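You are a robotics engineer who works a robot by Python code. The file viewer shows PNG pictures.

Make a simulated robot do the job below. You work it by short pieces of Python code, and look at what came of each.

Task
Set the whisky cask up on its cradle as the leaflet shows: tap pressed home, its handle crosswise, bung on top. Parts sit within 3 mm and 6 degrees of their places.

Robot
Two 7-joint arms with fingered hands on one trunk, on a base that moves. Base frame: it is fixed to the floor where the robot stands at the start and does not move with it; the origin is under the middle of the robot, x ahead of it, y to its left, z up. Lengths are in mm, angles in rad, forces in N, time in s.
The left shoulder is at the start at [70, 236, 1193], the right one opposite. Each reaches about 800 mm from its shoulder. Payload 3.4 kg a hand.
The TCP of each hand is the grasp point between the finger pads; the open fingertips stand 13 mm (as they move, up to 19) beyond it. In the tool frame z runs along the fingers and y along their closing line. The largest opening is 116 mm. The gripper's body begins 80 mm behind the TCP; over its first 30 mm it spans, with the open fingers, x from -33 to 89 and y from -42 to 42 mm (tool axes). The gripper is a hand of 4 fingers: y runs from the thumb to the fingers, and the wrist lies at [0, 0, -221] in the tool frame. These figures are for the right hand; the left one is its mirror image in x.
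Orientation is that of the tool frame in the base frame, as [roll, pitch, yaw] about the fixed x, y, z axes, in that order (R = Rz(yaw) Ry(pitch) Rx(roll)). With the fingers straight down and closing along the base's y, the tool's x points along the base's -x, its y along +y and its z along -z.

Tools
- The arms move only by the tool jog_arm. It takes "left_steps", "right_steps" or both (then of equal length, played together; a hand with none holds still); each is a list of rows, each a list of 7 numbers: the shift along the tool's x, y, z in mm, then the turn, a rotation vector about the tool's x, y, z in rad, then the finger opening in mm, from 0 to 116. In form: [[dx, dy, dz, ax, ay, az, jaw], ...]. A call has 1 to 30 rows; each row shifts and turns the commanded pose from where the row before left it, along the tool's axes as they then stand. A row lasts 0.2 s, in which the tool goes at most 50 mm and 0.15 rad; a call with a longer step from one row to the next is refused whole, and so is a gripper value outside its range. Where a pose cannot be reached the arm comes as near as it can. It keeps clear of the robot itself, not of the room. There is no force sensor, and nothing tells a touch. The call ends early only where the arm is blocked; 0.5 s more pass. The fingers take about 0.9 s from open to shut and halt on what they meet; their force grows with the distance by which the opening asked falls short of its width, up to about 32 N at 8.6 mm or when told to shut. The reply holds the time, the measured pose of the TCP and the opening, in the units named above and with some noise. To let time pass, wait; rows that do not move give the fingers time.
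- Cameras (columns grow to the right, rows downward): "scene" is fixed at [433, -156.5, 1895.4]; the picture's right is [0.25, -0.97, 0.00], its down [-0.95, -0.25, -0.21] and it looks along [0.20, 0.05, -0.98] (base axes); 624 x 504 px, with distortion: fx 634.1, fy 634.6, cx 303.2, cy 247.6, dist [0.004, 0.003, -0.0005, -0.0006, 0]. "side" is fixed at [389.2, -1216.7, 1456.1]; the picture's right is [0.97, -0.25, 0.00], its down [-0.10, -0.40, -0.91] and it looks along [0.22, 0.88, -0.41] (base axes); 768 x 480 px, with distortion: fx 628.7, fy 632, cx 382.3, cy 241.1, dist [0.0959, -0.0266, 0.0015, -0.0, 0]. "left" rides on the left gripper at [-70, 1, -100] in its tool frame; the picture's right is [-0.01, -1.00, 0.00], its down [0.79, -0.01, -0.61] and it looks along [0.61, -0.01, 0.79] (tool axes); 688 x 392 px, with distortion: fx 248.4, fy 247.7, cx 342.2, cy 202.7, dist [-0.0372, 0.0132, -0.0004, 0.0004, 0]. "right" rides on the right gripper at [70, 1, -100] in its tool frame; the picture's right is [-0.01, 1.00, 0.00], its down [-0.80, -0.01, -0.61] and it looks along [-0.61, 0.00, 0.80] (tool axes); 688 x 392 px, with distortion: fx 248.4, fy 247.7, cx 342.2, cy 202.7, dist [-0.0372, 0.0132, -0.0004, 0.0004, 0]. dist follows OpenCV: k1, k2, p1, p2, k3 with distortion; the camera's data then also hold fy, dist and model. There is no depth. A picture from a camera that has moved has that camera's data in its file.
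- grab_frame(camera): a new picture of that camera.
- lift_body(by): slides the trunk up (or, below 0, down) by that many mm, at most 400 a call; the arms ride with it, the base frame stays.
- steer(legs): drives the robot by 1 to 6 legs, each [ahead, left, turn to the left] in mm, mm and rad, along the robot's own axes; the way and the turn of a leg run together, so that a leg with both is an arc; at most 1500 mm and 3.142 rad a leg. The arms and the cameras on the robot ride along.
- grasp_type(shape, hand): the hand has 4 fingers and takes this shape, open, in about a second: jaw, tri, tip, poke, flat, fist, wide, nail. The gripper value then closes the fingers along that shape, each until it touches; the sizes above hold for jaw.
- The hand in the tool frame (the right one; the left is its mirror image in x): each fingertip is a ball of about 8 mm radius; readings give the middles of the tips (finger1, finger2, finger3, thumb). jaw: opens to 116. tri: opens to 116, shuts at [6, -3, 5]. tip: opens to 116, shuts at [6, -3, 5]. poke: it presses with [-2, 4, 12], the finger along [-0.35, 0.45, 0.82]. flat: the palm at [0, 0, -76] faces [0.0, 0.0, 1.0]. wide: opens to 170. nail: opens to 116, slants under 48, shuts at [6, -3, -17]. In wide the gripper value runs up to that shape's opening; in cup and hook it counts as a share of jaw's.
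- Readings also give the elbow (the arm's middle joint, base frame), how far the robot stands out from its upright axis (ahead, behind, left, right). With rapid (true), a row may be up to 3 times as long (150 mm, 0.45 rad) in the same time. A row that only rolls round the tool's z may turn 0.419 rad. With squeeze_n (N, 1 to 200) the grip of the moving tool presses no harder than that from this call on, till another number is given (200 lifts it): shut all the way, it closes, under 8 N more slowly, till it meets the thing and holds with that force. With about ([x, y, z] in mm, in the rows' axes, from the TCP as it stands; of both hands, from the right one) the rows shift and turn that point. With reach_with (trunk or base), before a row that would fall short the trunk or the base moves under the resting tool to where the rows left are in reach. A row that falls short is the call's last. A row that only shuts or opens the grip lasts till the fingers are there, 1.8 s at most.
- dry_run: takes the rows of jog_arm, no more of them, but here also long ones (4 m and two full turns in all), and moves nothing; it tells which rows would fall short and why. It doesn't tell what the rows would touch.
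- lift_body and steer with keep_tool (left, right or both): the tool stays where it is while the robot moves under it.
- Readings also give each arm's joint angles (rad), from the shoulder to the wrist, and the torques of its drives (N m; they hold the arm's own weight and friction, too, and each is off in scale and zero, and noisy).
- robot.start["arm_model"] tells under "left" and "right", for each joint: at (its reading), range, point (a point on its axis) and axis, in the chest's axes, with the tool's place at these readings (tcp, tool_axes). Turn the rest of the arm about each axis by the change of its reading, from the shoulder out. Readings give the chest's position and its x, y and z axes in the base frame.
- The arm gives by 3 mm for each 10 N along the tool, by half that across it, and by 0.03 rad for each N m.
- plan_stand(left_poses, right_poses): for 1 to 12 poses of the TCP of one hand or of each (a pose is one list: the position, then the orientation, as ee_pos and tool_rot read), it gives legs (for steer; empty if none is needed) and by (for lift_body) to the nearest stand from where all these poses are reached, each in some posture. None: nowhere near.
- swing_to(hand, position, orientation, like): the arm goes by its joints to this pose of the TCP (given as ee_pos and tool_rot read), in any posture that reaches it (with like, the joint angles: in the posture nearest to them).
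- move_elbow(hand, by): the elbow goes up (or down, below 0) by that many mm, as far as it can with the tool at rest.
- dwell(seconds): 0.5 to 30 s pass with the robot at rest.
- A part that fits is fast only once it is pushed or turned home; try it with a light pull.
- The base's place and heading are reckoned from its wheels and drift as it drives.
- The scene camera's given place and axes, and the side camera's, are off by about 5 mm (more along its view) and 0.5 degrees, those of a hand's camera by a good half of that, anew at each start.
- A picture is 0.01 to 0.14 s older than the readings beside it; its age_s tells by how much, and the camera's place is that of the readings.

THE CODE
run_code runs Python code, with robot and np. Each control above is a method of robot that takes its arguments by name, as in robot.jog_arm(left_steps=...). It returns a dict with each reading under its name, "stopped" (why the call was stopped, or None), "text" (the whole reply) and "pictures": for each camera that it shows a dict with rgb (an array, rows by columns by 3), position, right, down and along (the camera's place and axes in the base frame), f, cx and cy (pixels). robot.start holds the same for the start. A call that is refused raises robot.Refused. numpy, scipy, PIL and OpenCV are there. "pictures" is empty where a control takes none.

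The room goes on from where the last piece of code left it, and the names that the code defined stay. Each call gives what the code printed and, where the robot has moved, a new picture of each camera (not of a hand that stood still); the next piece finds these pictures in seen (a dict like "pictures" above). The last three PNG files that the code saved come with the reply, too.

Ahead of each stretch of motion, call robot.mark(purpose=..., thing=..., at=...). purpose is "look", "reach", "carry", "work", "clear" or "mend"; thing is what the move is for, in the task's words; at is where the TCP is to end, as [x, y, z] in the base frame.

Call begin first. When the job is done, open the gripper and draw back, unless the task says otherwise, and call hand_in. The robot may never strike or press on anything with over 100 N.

Request:
begin()

```text
The code runs in /workdir/runs/start0.
t: 0.0
left_ee_pos: [391.3, 126.3, 1112.8]
left_tool_rot: [-3.141, 0.0, -3.141]
left_grip_width: 116.0
left_shape: jaw
left_fingertips: [[-19.1, 65.7, 4.7], [18.8, 66.3, 5.3], [19.4, -66.0, 4.9], [-18.7, -66.1, 4.7]]
left_joint angles: [1.552, 0.67, -1.084, 1.979, -1.388, 2.011, -0.225]
left_joint torques: [11.64, 0.18, 5.28, -0.89, 0.1, -0.07, 0.11]
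left_elbow: [298.8, 386.3, 1203.4]
right_ee_pos: [357.6, -202.5, 1053.3]
right_tool_rot: [3.141, 0.0, -3.14]
right_grip_width: 116.1
right_shape: jaw
right_fingertips: [[18.5, 65.6, 4.8], [-19.0, 65.2, 4.6], [-19.4, -65.9, 5.1], [18.6, -66.1, 5.5]]
right_joint angles: [-0.471, 2.257, 0.693, 2.26, 2.11, -1.276, -0.574]
right_joint torques: [7.33, 2.96, 4.81, -3.08, 0.13, -0.03, 0.03]
right_elbow: [173.8, -437.2, 1351.0]
trunk travel left (down, up): [-700.0, 240.0]
robot x, y, heading: [-0.9, 1.8, -0.008]
stands out: [487.0, 263.0, 457.0, 510.0]
chest position: [3.5, -0.5, 1192.9]
chest axes: [[1.0, 0.0, -0.0024], [0.0, 1.0, 0.0003], [0.0024, -0.0003, 1.0]]
at 0 s; pictures: scene, right, left, side
```

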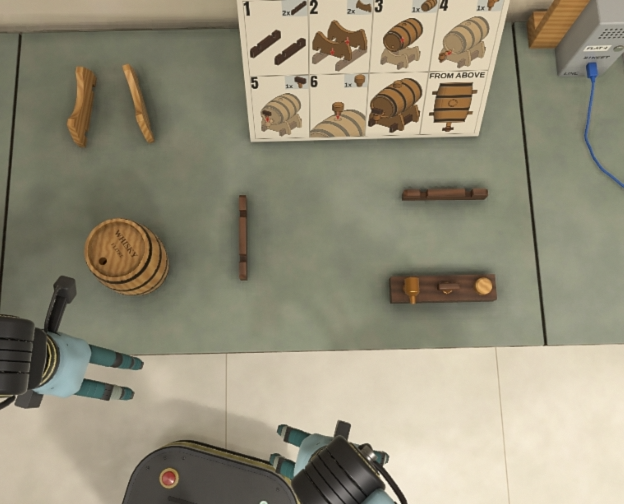

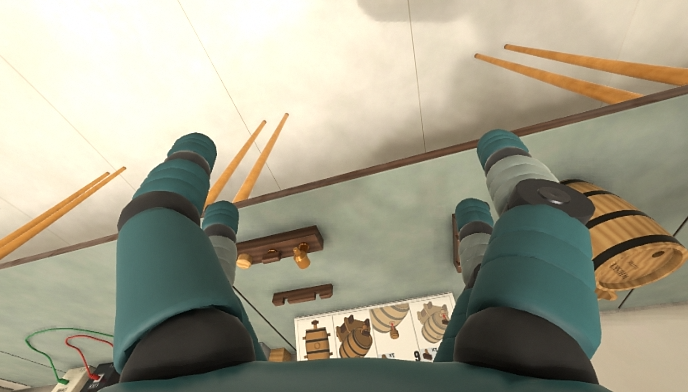

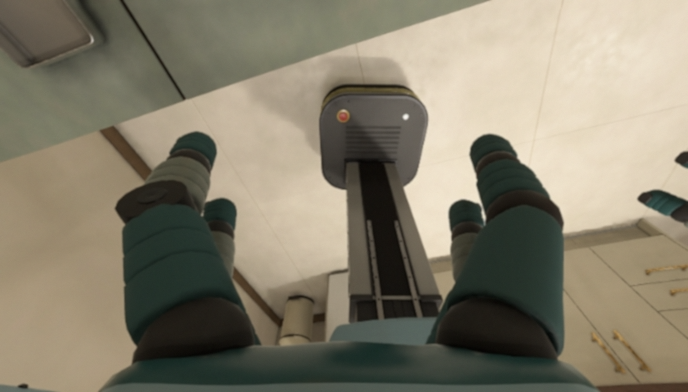

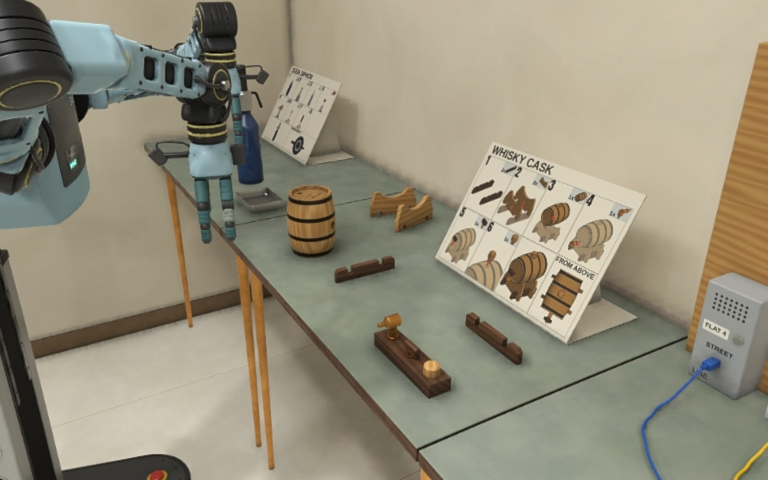

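```python
from PIL import Image
import cv2, os
print(robot.start.keys())
P=robot.start['pictures']
for k,v in P.items():
    print(k,{a:b for a,b in v.items() if a!='rgb'})
def crop(img,box,s,name):
    im=Image.fromarray(img).crop(box); im=im.resize((int(im.width*s),int(im.height*s)),Image.LANCZOS); im.save(name); return im
crop(P['scene']['rgb'],(230,0,510,150),5,'a.png')
crop(P['side']['rgb'],(425,135,655,350),5,'b.png')
crop(P['side']['rgb'],(270,170,540,410),4.5,'c.png')
print(robot.start['arm_model'])
```

```text
dict_keys(['stopped', 'text', 't', 'left_ee_pos', 'left_tool_rot', 'left_grip_width', 'left_shape', 'left_fingertips', 'left_joint angles', 'left_joint torques', 'left_elbow', 'right_ee_pos', 'right_tool_rot', 'right_grip_width', 'right_shape', 'right_fingertips', 'right_joint angles', 'right_joint torques', 'right_elbow', 'trunk travel left (down, up)', 'robot x, y, heading', 'stands out', 'chest position', 'chest axes', 'pictures', 'arm_model'])
scene {'position': array([ 433. , -156.5, 1895.4]), 'right': array([ 0.2514, -0.9679,  0.    ]), 'down': array([-0.9466, -0.2458, -0.2087]), 'along': array([ 0.202 ,  0.0525, -0.978 ]), 'f': 634.1, 'cx': 303.2, 'cy': 247.6, 'fy': 634.6, 'dist': array([ 0.004 ,  0.003 , -0.0005, -0.0006,  0.    ]), 'model': 'radial', 'age_s': 0.043}
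right {'position': array([ 288.8, -200.8, 1154. ]), 'right': array([0.0073, 1.    , 0.0015]), 'down': array([ 0.7954, -0.0067,  0.6061]), 'along': array([ 0.6061, -0.0032, -0.7954]), 'f': 248.4, 'cx': 342.2, 'cy': 202.7, 'fy': 247.7, 'dist': array([-0.0372,  0.0132, -0.0004,  0.0004,  0.    ]), 'model': 'radial', 'age_s': 0.044}
left {'position': array([ 461.8,  128.3, 1214.8]), 'right': array([ 0.0093, -1.    ,  0.0013]), 'down': array([-0.7952, -0.0066,  0.6064]), 'along': array([-0.6063, -0.0066, -0.7952]), 'f': 248.4, 'cx': 342.2, 'cy': 202.7, 'fy': 247.7, 'dist': array([-0.0372,  0.0132, -0.0004,  0.0004,  0.    ]), 'model': 'radial', 'age_s': 0.044}
side {'position': array([  389.2, -1216.7,  1456.1]), 'right': array([ 0.9694, -0.2454,  0.    ]), 'down': array([-0.1009, -0.3988, -0.9115]), 'along': array([ 0.2237,  0.8836, -0.4114]), 'f': 628.7, 'cx': 382.3, 'cy': 241.1, 'fy': 632.0, 'dist': array([ 0.0959, -0.0266,  0.0015, -0.    ,  0.    ]), 'model': 'radial', 'age_s': 0.045}
{'left': {'at': [1.55125, 0.66986, -1.08333, 1.97903, -1.38684, 2.01027, -0.22497], 'range': [[-1.15192, 2.96706], [-0.40143, 2.56563], [-2.56563, 2.56563], [0.03491, 2.51327], [-2.86234, 2.86234], [-2.00713, 2.00713], [-3.00197, 3.00197]], 'point': [[67.2, 169.5, 0.2], [67.2, 236.4, 0.2], [131.5, 287.4, -0.9], [297.5, 386.4, 9.6], [343.8, 309.2, 55.9], [385.0, 127.2, 144.0], [385.3, 127.2, 89.0]], 'axis': [[0.0, -1.0, 0.0003], [0.0171, 0.0003, 0.9999], [-0.7838, -0.6209, 0.0136], [0.2757, -0.3674, -0.8883], [-0.1997, 0.882, -0.4268], [0.9748, 0.2229, 0.0044], [-0.0046, 0.0004, 1.0]], 'slides': [False, False, False, False, False, False, False], 'tcp': [386.1, 127.1, -77.4], 'tool_axes': [[-1.0, 0.0002, -0.0046], [0.0002, 1.0, -0.0004], [0.0046, -0.0004, -1.0]]}, 'right': {'at': [-0.47141, 2.25601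, 0.6922, 2.26107, 2.1101, -1.27636, -0.57439], 'range': [[-1.15192, 2.96706], [-0.40143, 2.56563], [-2.56563, 2.56563], [0.03491, 2.51327], [-2.86234, 2.86234], [-2.00713, 2.00713], [-3.00197, 3.00197]], 'point': [[67.2, -168.8, 0.3], [67.2, -235.7, 0.3], [90.6, -299.3, 46.7], [171.5, -435.9, 157.4], [244.9, -367.5, 143.6], [352.1, -201.5, 84.2], [352.3, -201.5, 29.2]], 'axis': [[0.0, -1.0, 0.0003], [-0.892, 0.0001, 0.452], [0.286, -0.7741, 0.5647], [-0.2999, 0.4874, 0.8201], [0.5196, 0.8044, -0.288], [0.8405, -0.5418, 0.0032], [0.0039, 0.0002, -1.0]], 'slides': [False, False, False, False, False, False, False], 'tcp': [353.0, -201.4, -137.2], 'tool_axes': [[-1.0, -0.0019, -0.0039], [-0.0019, 1.0, 0.0002], [0.0039, 0.0002, -1.0]]}}
at 0 s; pictures: a.png, b.png, c.png
```

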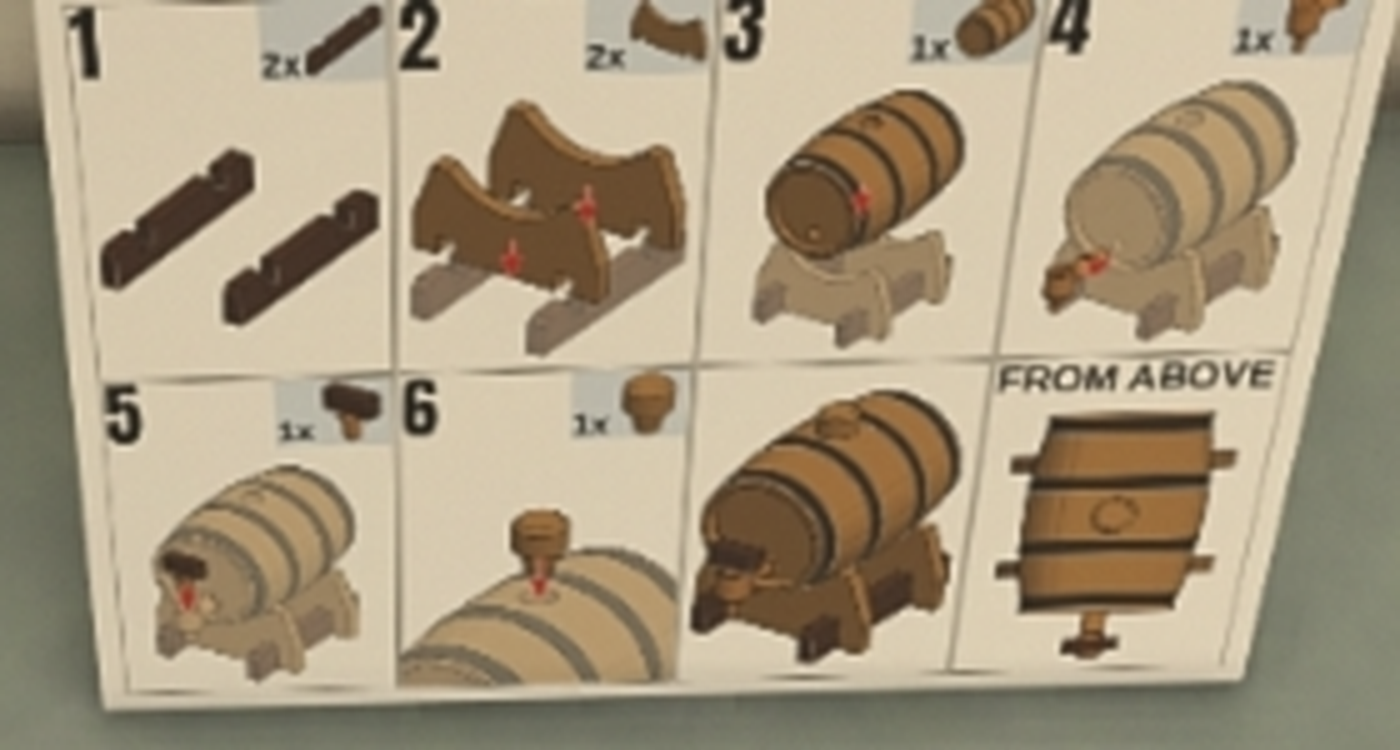

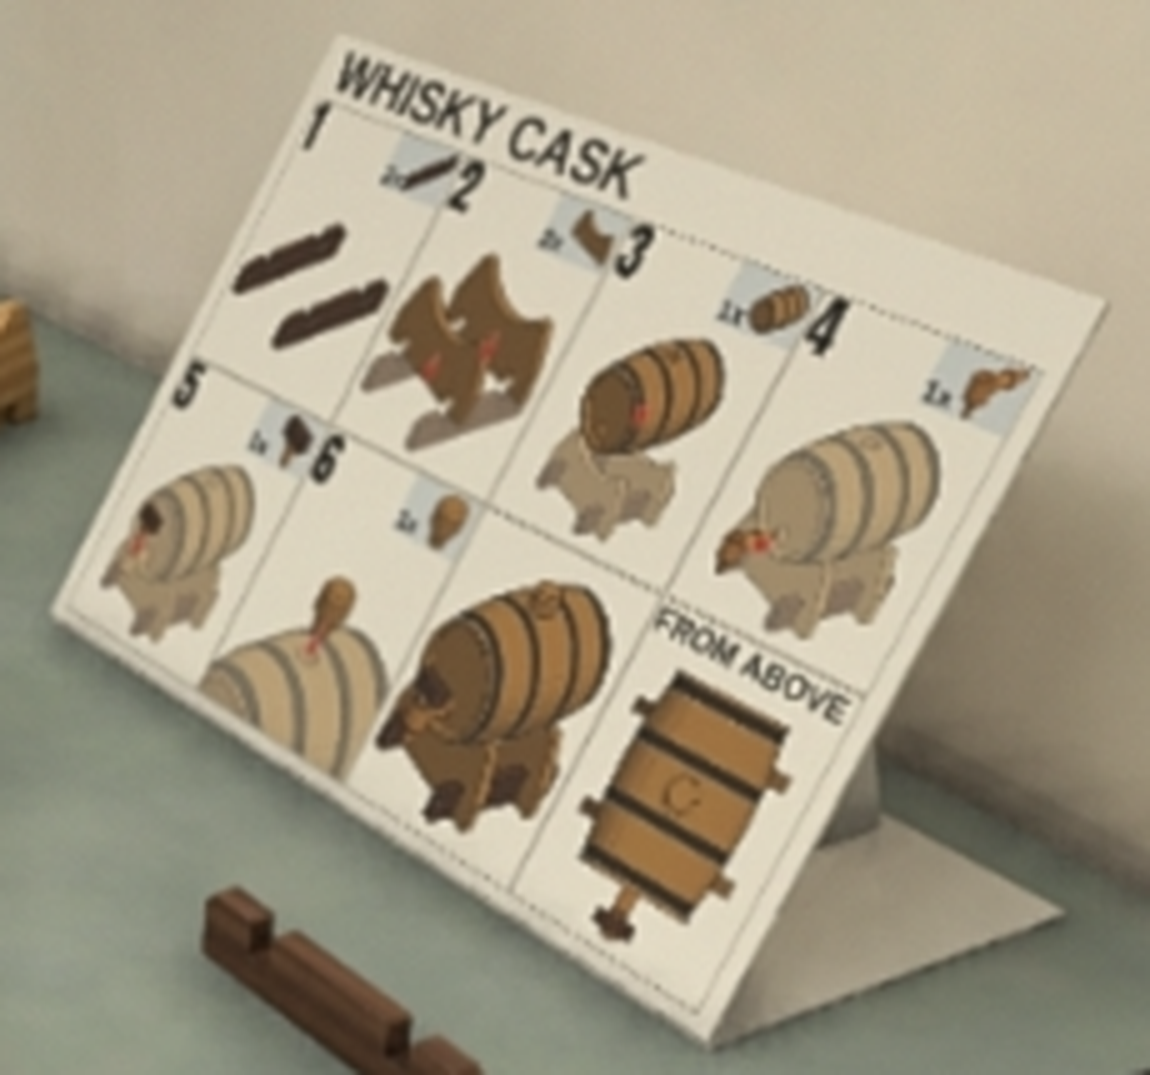

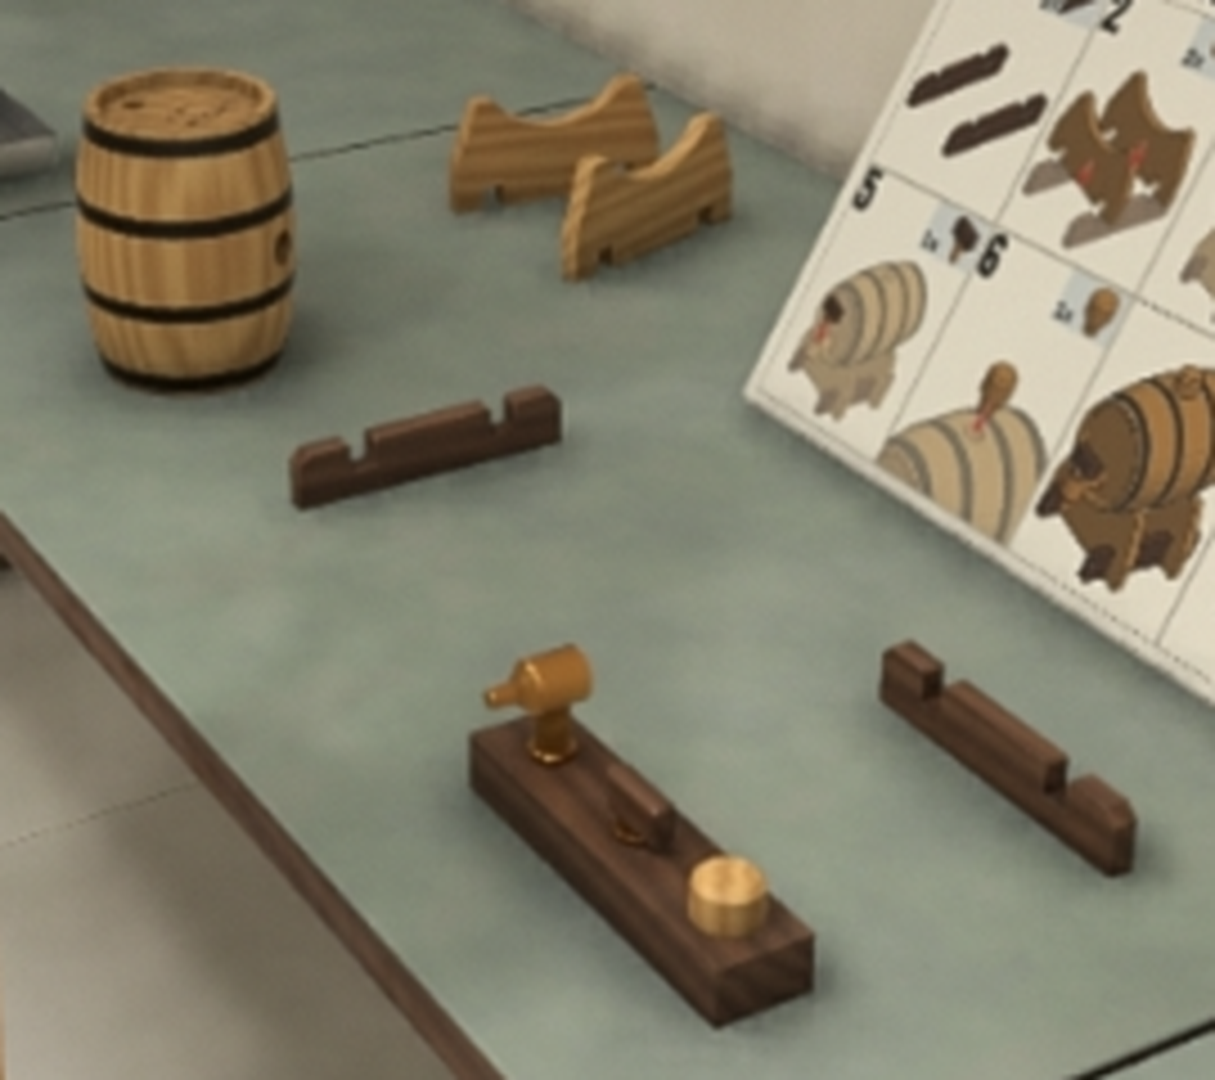

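```python
import time
from scipy.spatial.transform import Rotation as Rot
def avg(cam,n=8):
    fs=[robot.grab_frame(camera=cam) for i in range(n)]
    ps=[f['pictures'][cam] if 'pictures' in f else f for f in fs]
    d=dict(ps[-1]); d['rgb']=np.clip(np.mean([p['rgb'].astype(float) for p in ps],0)+.5,0,255).astype(np.uint8)
    for k in ['position','right','down','along']:
        d[k]=np.mean([p[k] for p in ps],0)
    return d
f=robot.grab_frame(camera='scene'); print(f.keys(), f.get('t'))
S0=avg('scene',12); D0=avg('side',12); R0=avg('right',8)
crop(S0['rgb'],(50,50,270,310),5,'a.png')
crop(S0['rgb'],(375,170,515,320),7,'b.png')
crop(R0['rgb'],(220,200,470,370),5,'c.png')
```

```text
dict_keys(['stopped', 'text', 'taken', 'pictures']) None
at 0 s; pictures: a.png, b.png, c.png
```

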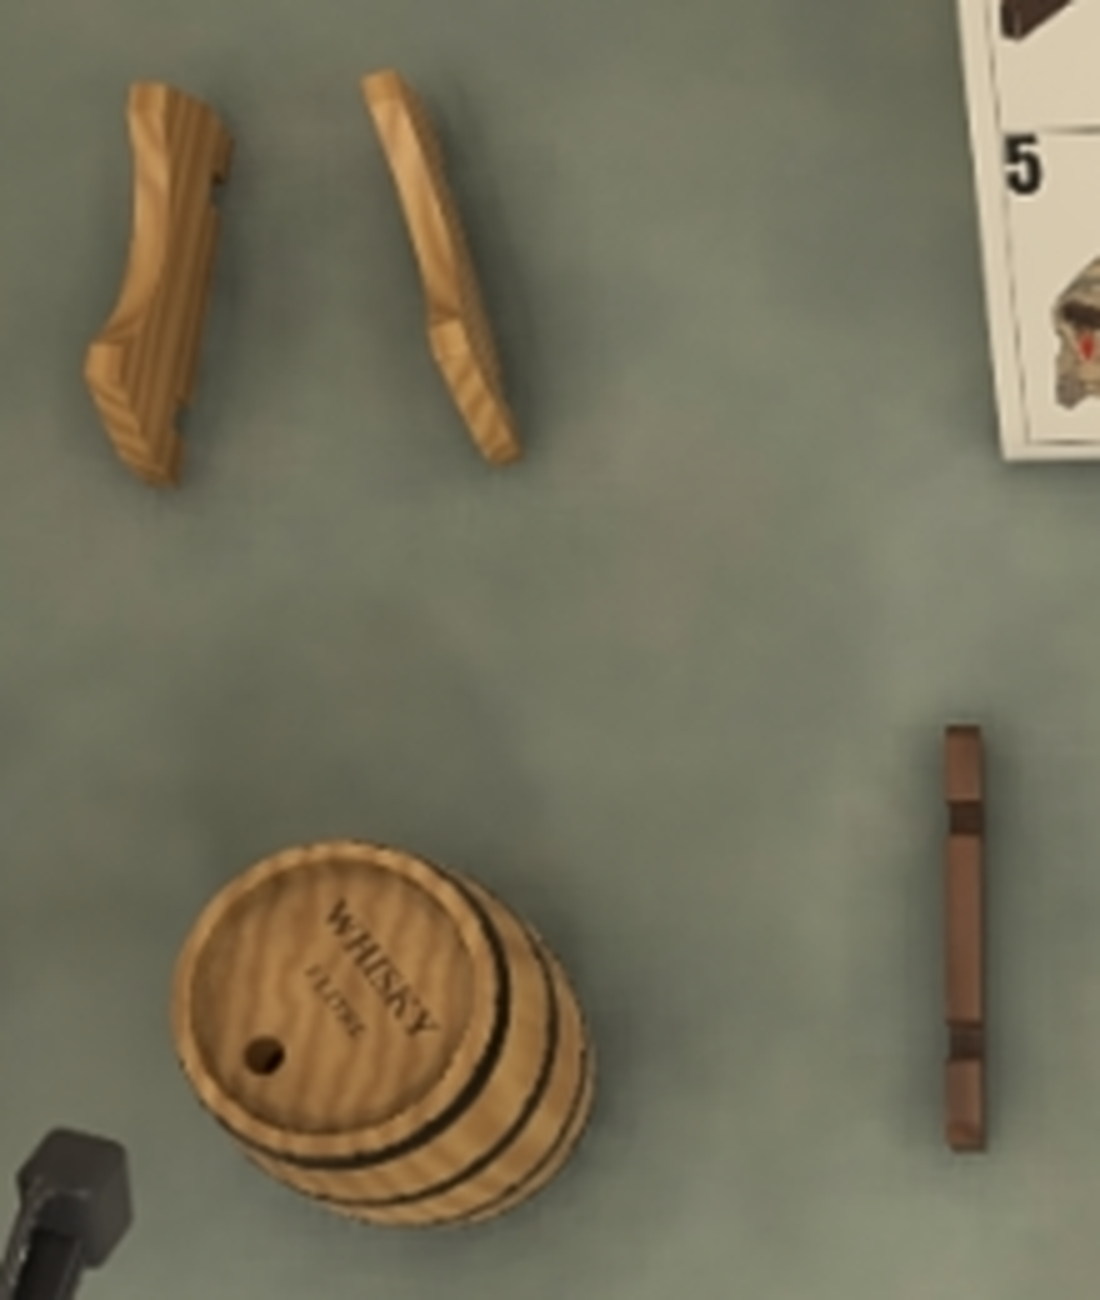

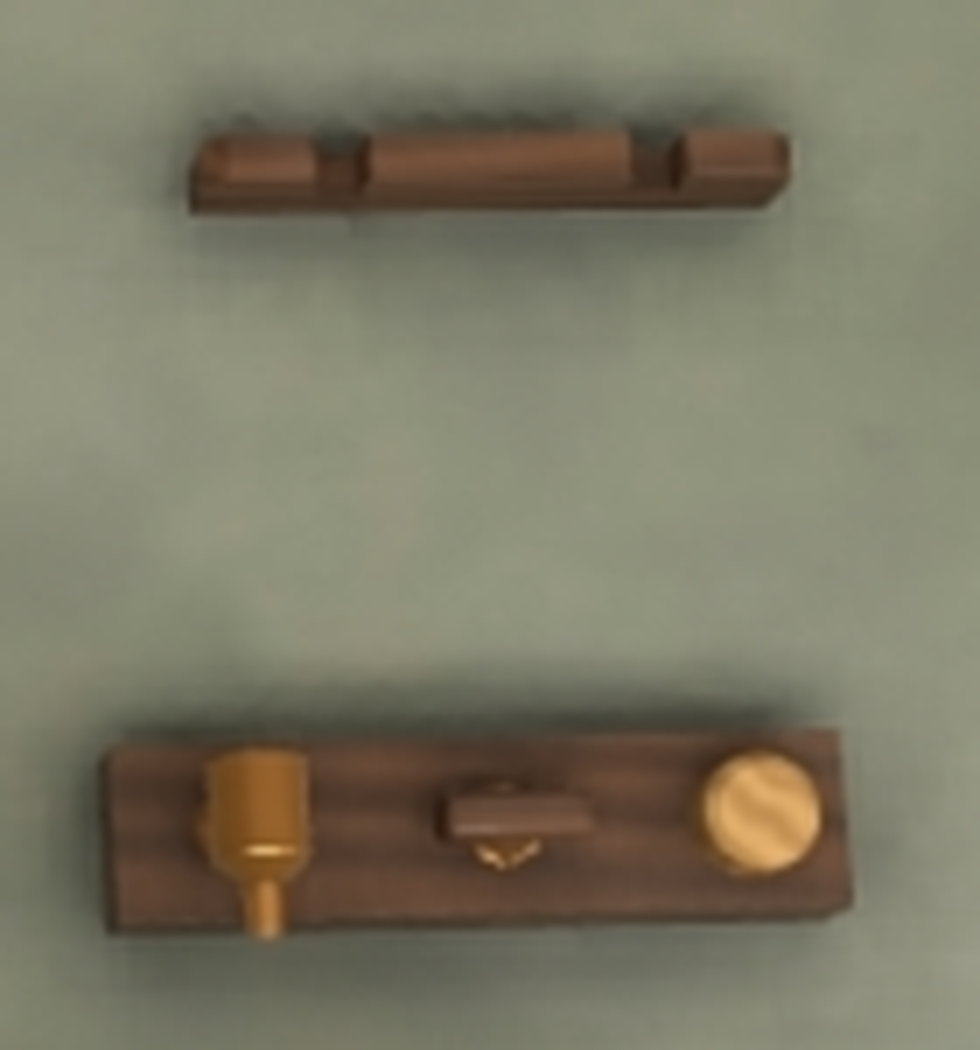

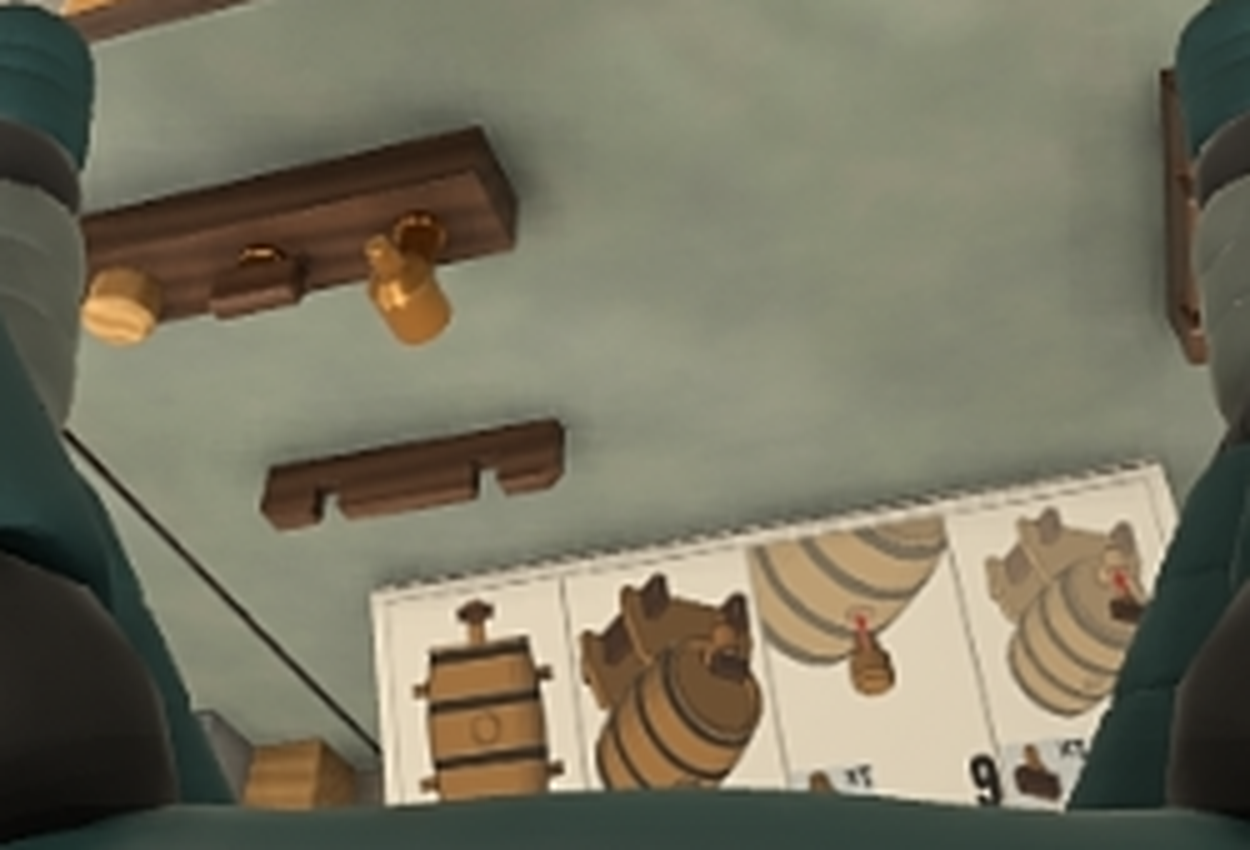

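```python
from PIL import ImageDraw
np.set_printoptions(precision=2,suppress=True,linewidth=150)
def camR(c):
    M=np.array([c['right'],c['down'],c['along']],float)
    U,_,Vt=np.linalg.svd(M); return U@Vt
def Kof(c): return np.array([[c['f'],0,c['cx']],[0,c['fy'],c['cy']],[0,0,1.]])
def proj(c,X):
    X=np.atleast_2d(np.array(X,float)); Y=(X-c['position'])@camR(c).T
    x=Y[:,0]/Y[:,2]; y=Y[:,1]/Y[:,2]; k1,k2,p1,p2,k3=c['dist']; r2=x*x+y*y
    d=1+k1*r2+k2*r2*r2+k3*r2**3
    xd=x*d+2*p1*x*y+p2*(r2+2*x*x); yd=y*d+p1*(r2+2*y*y)+2*p2*x*y
    return np.c_[c['f']*xd+c['cx'],c['fy']*yd+c['cy']]
def ray(c,uv):
    p=cv2.undistortPointsIter(np.array(uv,float).reshape(-1,1,2),Kof(c),np.array(c['dist'],float),None,None,(3,50,1e-9)).reshape(-1,2)
    d=np.c_[p,np.ones(len(p))]@camR(c); return d/np.linalg.norm(d,axis=1)[:,None]
def onz(c,uv,z):
    d=ray(c,uv); t=(z-c['position'][2])/d[:,2]; r=c['position']+d*t[:,None]; return r[0] if len(r)==1 else r
def tri(obs):
    A=np.zeros((3,3)); b=np.zeros(3)
    for c,uv in obs:
        d=ray(c,uv)[0]; M=np.eye(3)-np.outer(d,d); A+=M; b+=M@c['position']
    X=np.linalg.solve(A,b)
    return X,[ (proj(c,X)[0]-np.array(uv)).round(1).tolist() for c,uv in obs]
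def gcrop(c,box,s,name,step=10,lines=None,pts=None,gain=1.0,gamma=1.0):
    img=c['rgb'] if isinstance(c,dict) else c
    if gain!=1 or gamma!=1: img=np.clip(((img/255.)**gamma)*gain*255,0,255).astype(np.uint8)
    im=Image.fromarray(img).crop(box); im=im.resize((int(im.width*s),int(im.height*s)),Image.BICUBIC)
    dr=ImageDraw.Draw(im)
    T=lambda u,v:((u-box[0]+.5)*s,(v-box[1]+.5)*s)
    if step:
        for u in range(-(-box[0]//step)*step,box[2],step):
            x,_=T(u,0); dr.line([(x,0),(x,8)],fill=(255,255,0)); dr.text((x+2,8),str(u),fill=(255,255,0))
            for v in range(-(-box[1]//step)*step,box[3],step):
                x,y=T(u,v); dr.ellipse([x-1,y-1,x+1,y+1],fill=(0,255,255))
        for v in range(-(-box[1]//step)*step,box[3],step):
            _,y=T(0,v); dr.line([(0,y),(8,y)],fill=(255,255,0)); dr.text((10,y-5),str(v),fill=(255,255,0))
    if lines is not None:
        for L in lines:
            q=proj(c,L); dr.line([T(*p) for p in q],fill=(255,0,255),width=1)
    if pts is not None:
        for p in proj(c,pts):
            x,y=T(*p); dr.line([(x-5,y),(x+5,y)],fill=(255,0,0)); dr.line([(x,y-5),(x,y+5)],fill=(255,0,0))
    im.save(name); return im
gcrop(D0,(325,245,405,290),14,'a.png',5,gamma=.7)
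gcrop(D0,(455,305,535,370),14,'b.png',5,gamma=.7)
gcrop(D0,(365,305,460,405),11,'c.png',5,gamma=.7)
```

```text
at 0 s; pictures: a.png, b.png, c.png
```

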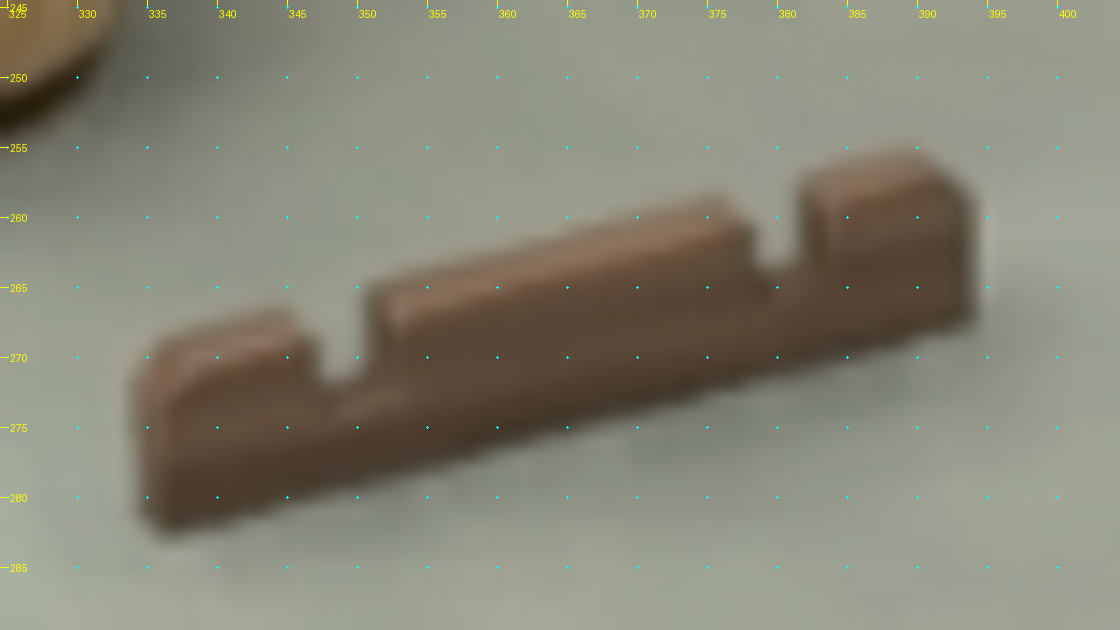

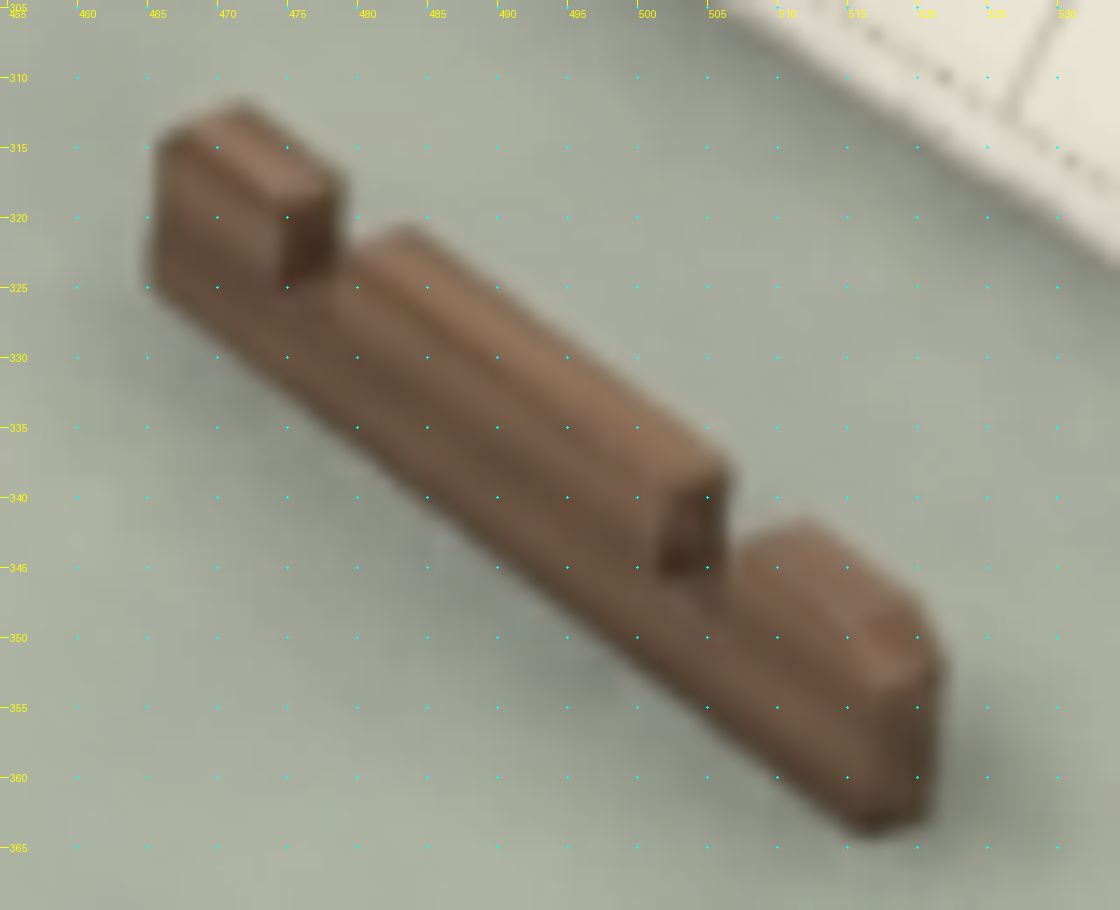

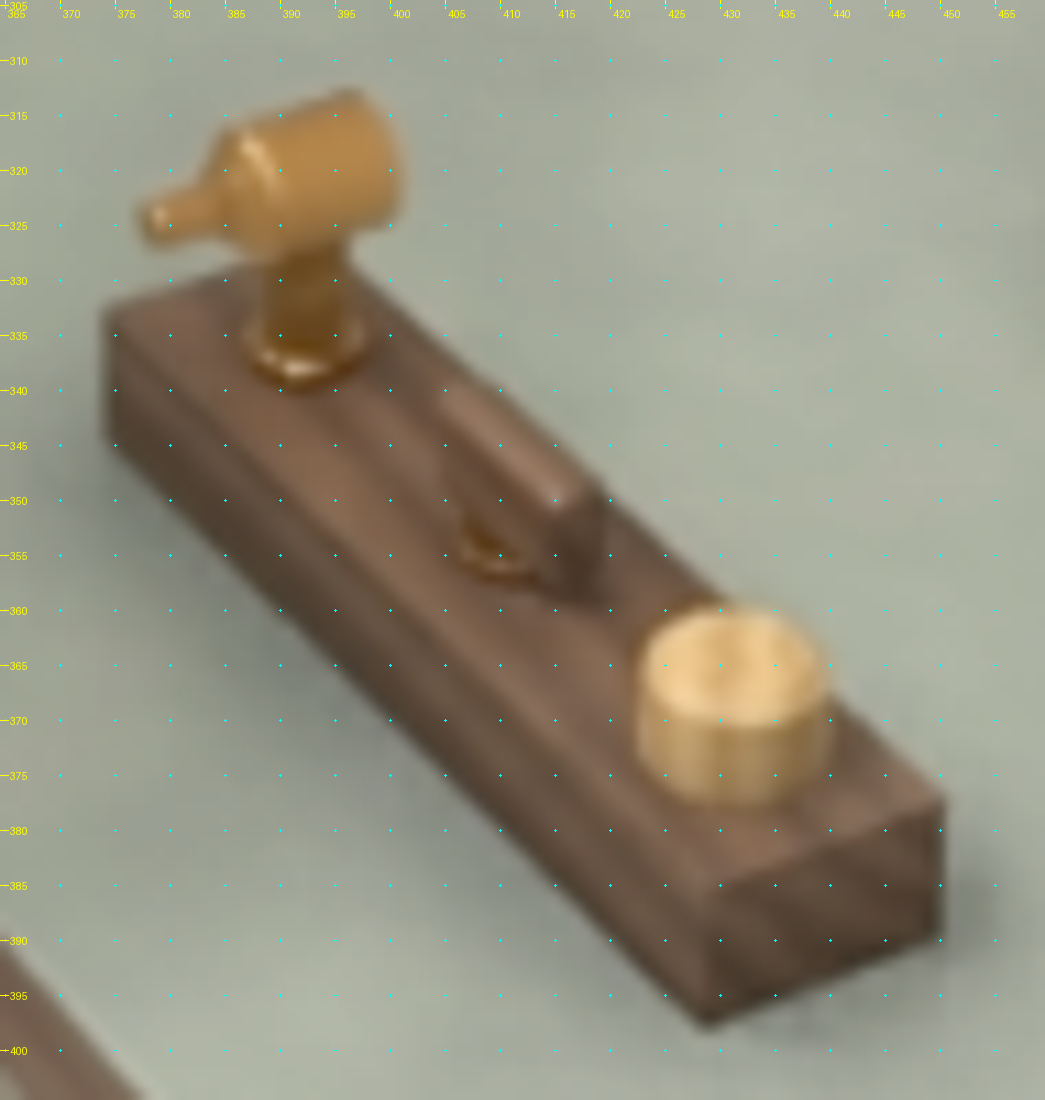

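```python
gcrop(S0,(382,175,507,315),9,'a.png',5,gamma=.7)
gcrop(R0,(230,218,340,312),11,'b.png',5,gamma=.7)
gcrop(S0,(220,188,270,288),11,'c.png',5,gamma=.7)
```

```text
at 0 s; pictures: a.png, b.png, c.png
```

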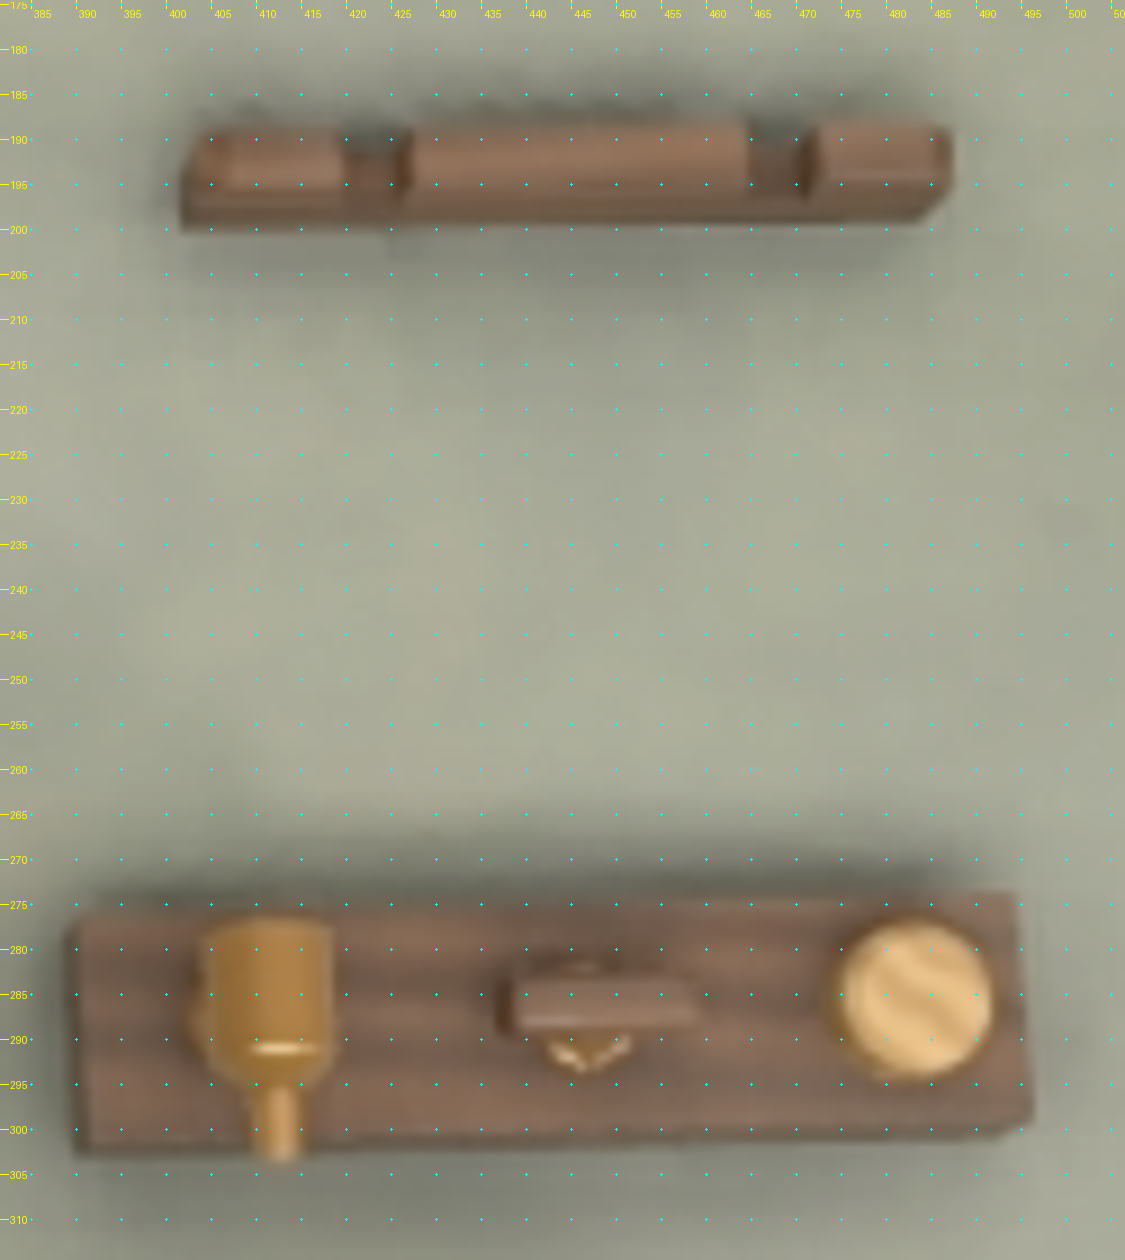

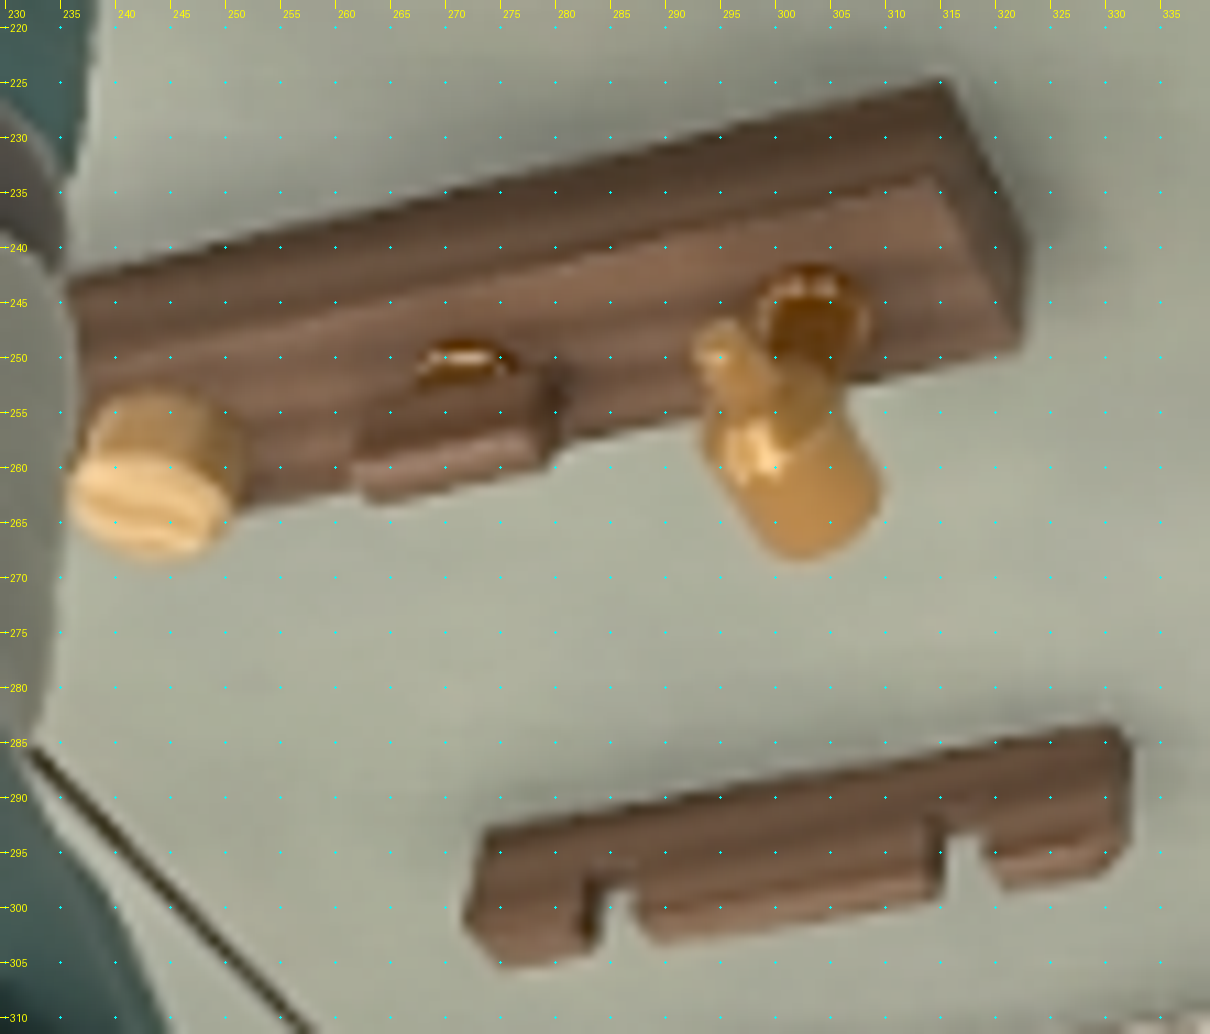

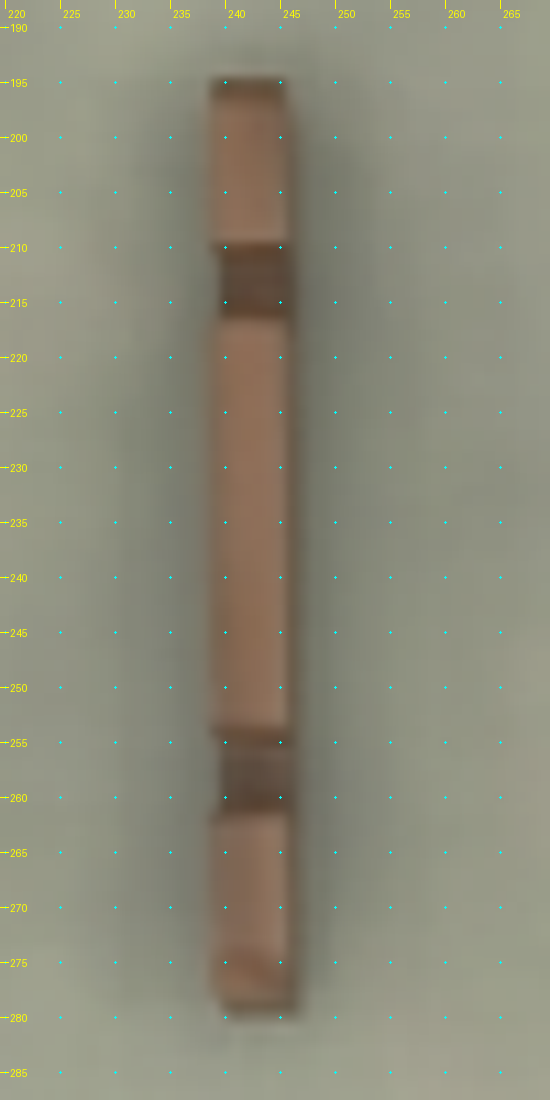

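```python
pts={
'H nl top':[(S0,(391.5,301.2)),(D0,(374.3,333)),(R0,(314.5,233.5))],
'H nl bot':[(S0,(389.7,303)),(D0,(374.3,344.5)),(R0,(315.5,224.5))],
'H fl top':[(S0,(390.5,276.7)),(R0,(322.3,249.3))],
'H nr top':[(S0,(496.3,299)),(D0,(428.8,385.5))],
'H nr bot':[(S0,(492.3,301)),(D0,(428.8,398.2))],
'H fr top':[(S0,(494.5,273.7)),(D0,(450.3,377.2))],
'B nl bot':[(S0,(401.7,200.2)),(D0,(465,325)),(R0,(330.7,283.3))],
'B nr bot':[(S0,(483.7,199.2)),(D0,(516.3,364.5)),(R0,(273.7,293))],
'A nr bot':[(S0,(246.8,280)),(D0,(336.3,283))],
'bung top':[(S0,(483.3,285.6)),(D0,(431.3,365.1)),(R0,(243,263.7))],
'spout tip':[(S0,(412.5,303.3)),(D0,(378.5,324.8)),(R0,(295,248.8))],
}
for k,o in pts.items():
    X,r=tri(o); print(k,X,r)
    if len(o)==3:
        print('    SD',tri(o[:2])[0],'SR',tri([o[0],o[2]])[0],'DR',tri(o[1:])[0])
gcrop(D0,(360,178,440,240),14,'a.png',5,gamma=.8)
gcrop(S0,(60,58,160,152),11,'b.png',5,gamma=.8)
gcrop(D0,(278,178,345,262),13,'c.png',5,gamma=.8)
```

```text
H nl top [ 608.74 -260.57  827.95] [[-2.8, -5.2], [-3.9, 1.1], [-4.0, 0.4]]
    SD [ 607.53 -267.49  833.03] SR [ 600.58 -259.15  835.37] DR [ 616.22 -253.68  822.58]
H nl bot [ 608.65 -260.77  803.54] [[-2.7, -5.0], [-3.9, 1.0], [-3.8, 0.4]]
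    SD [ 607.45 -267.67  808.74] SR [ 600.49 -259.33  811.62] DR [ 615.99 -253.85  797.93]
H fl top [ 640.05 -247.65  837.63] [[-4.3, -1.2], [-4.0, 0.2]]
H nr top [ 655.46 -437.8   833.9 ] [[1.7, -3.8], [-4.3, 1.1]]
H nr bot [ 655.63 -438.24  809.66] [[1.7, -4.0], [-4.5, 1.1]]
H fr top [ 696.34 -426.51  834.41] [[1.6, -3.4], [-3.8, 1.1]]
B nl bot [ 794.25 -239.81  804.85] [[-2.7, -5.1], [-3.7, 0.8], [-3.7, -0.1]]
    SD [ 791.74 -247.65  809.46] SR [ 783.32 -238.17  813.35] DR [ 804.95 -231.44  799.  ]
B nr bot [ 834.2  -382.1   804.74] [[-2.3, -5.7], [-4.0, 1.2], [-3.4, -0.2]]
    SD [ 830.56 -389.07  809.89] SR [ 823.86 -378.58  811.75] DR [ 844.43 -376.1   800.12]
A nr bot [583.23 -18.67 809.94] [[1.2, -3.3], [-2.7, 0.5]]
bung top [ 671.35 -402.81  845.22] [[-2.1, -5.7], [-3.9, 1.2], [-3.6, -0.2]]
    SD [ 668.89 -408.44  849.74] SR [ 663.91 -399.77  850.59] DR [ 678.69 -398.3   841.67]
spout tip [ 609.19 -291.11  863.8 ] [[-2.6, -5.8], [-4.1, 1.0], [-4.3, 0.1]]
    SD [ 607.59 -297.79  868.31] SR [ 600.8  -289.05  871.02] DR [ 616.93 -284.93  859.14]
at 0 s; pictures: a.png, b.png, c.png
```

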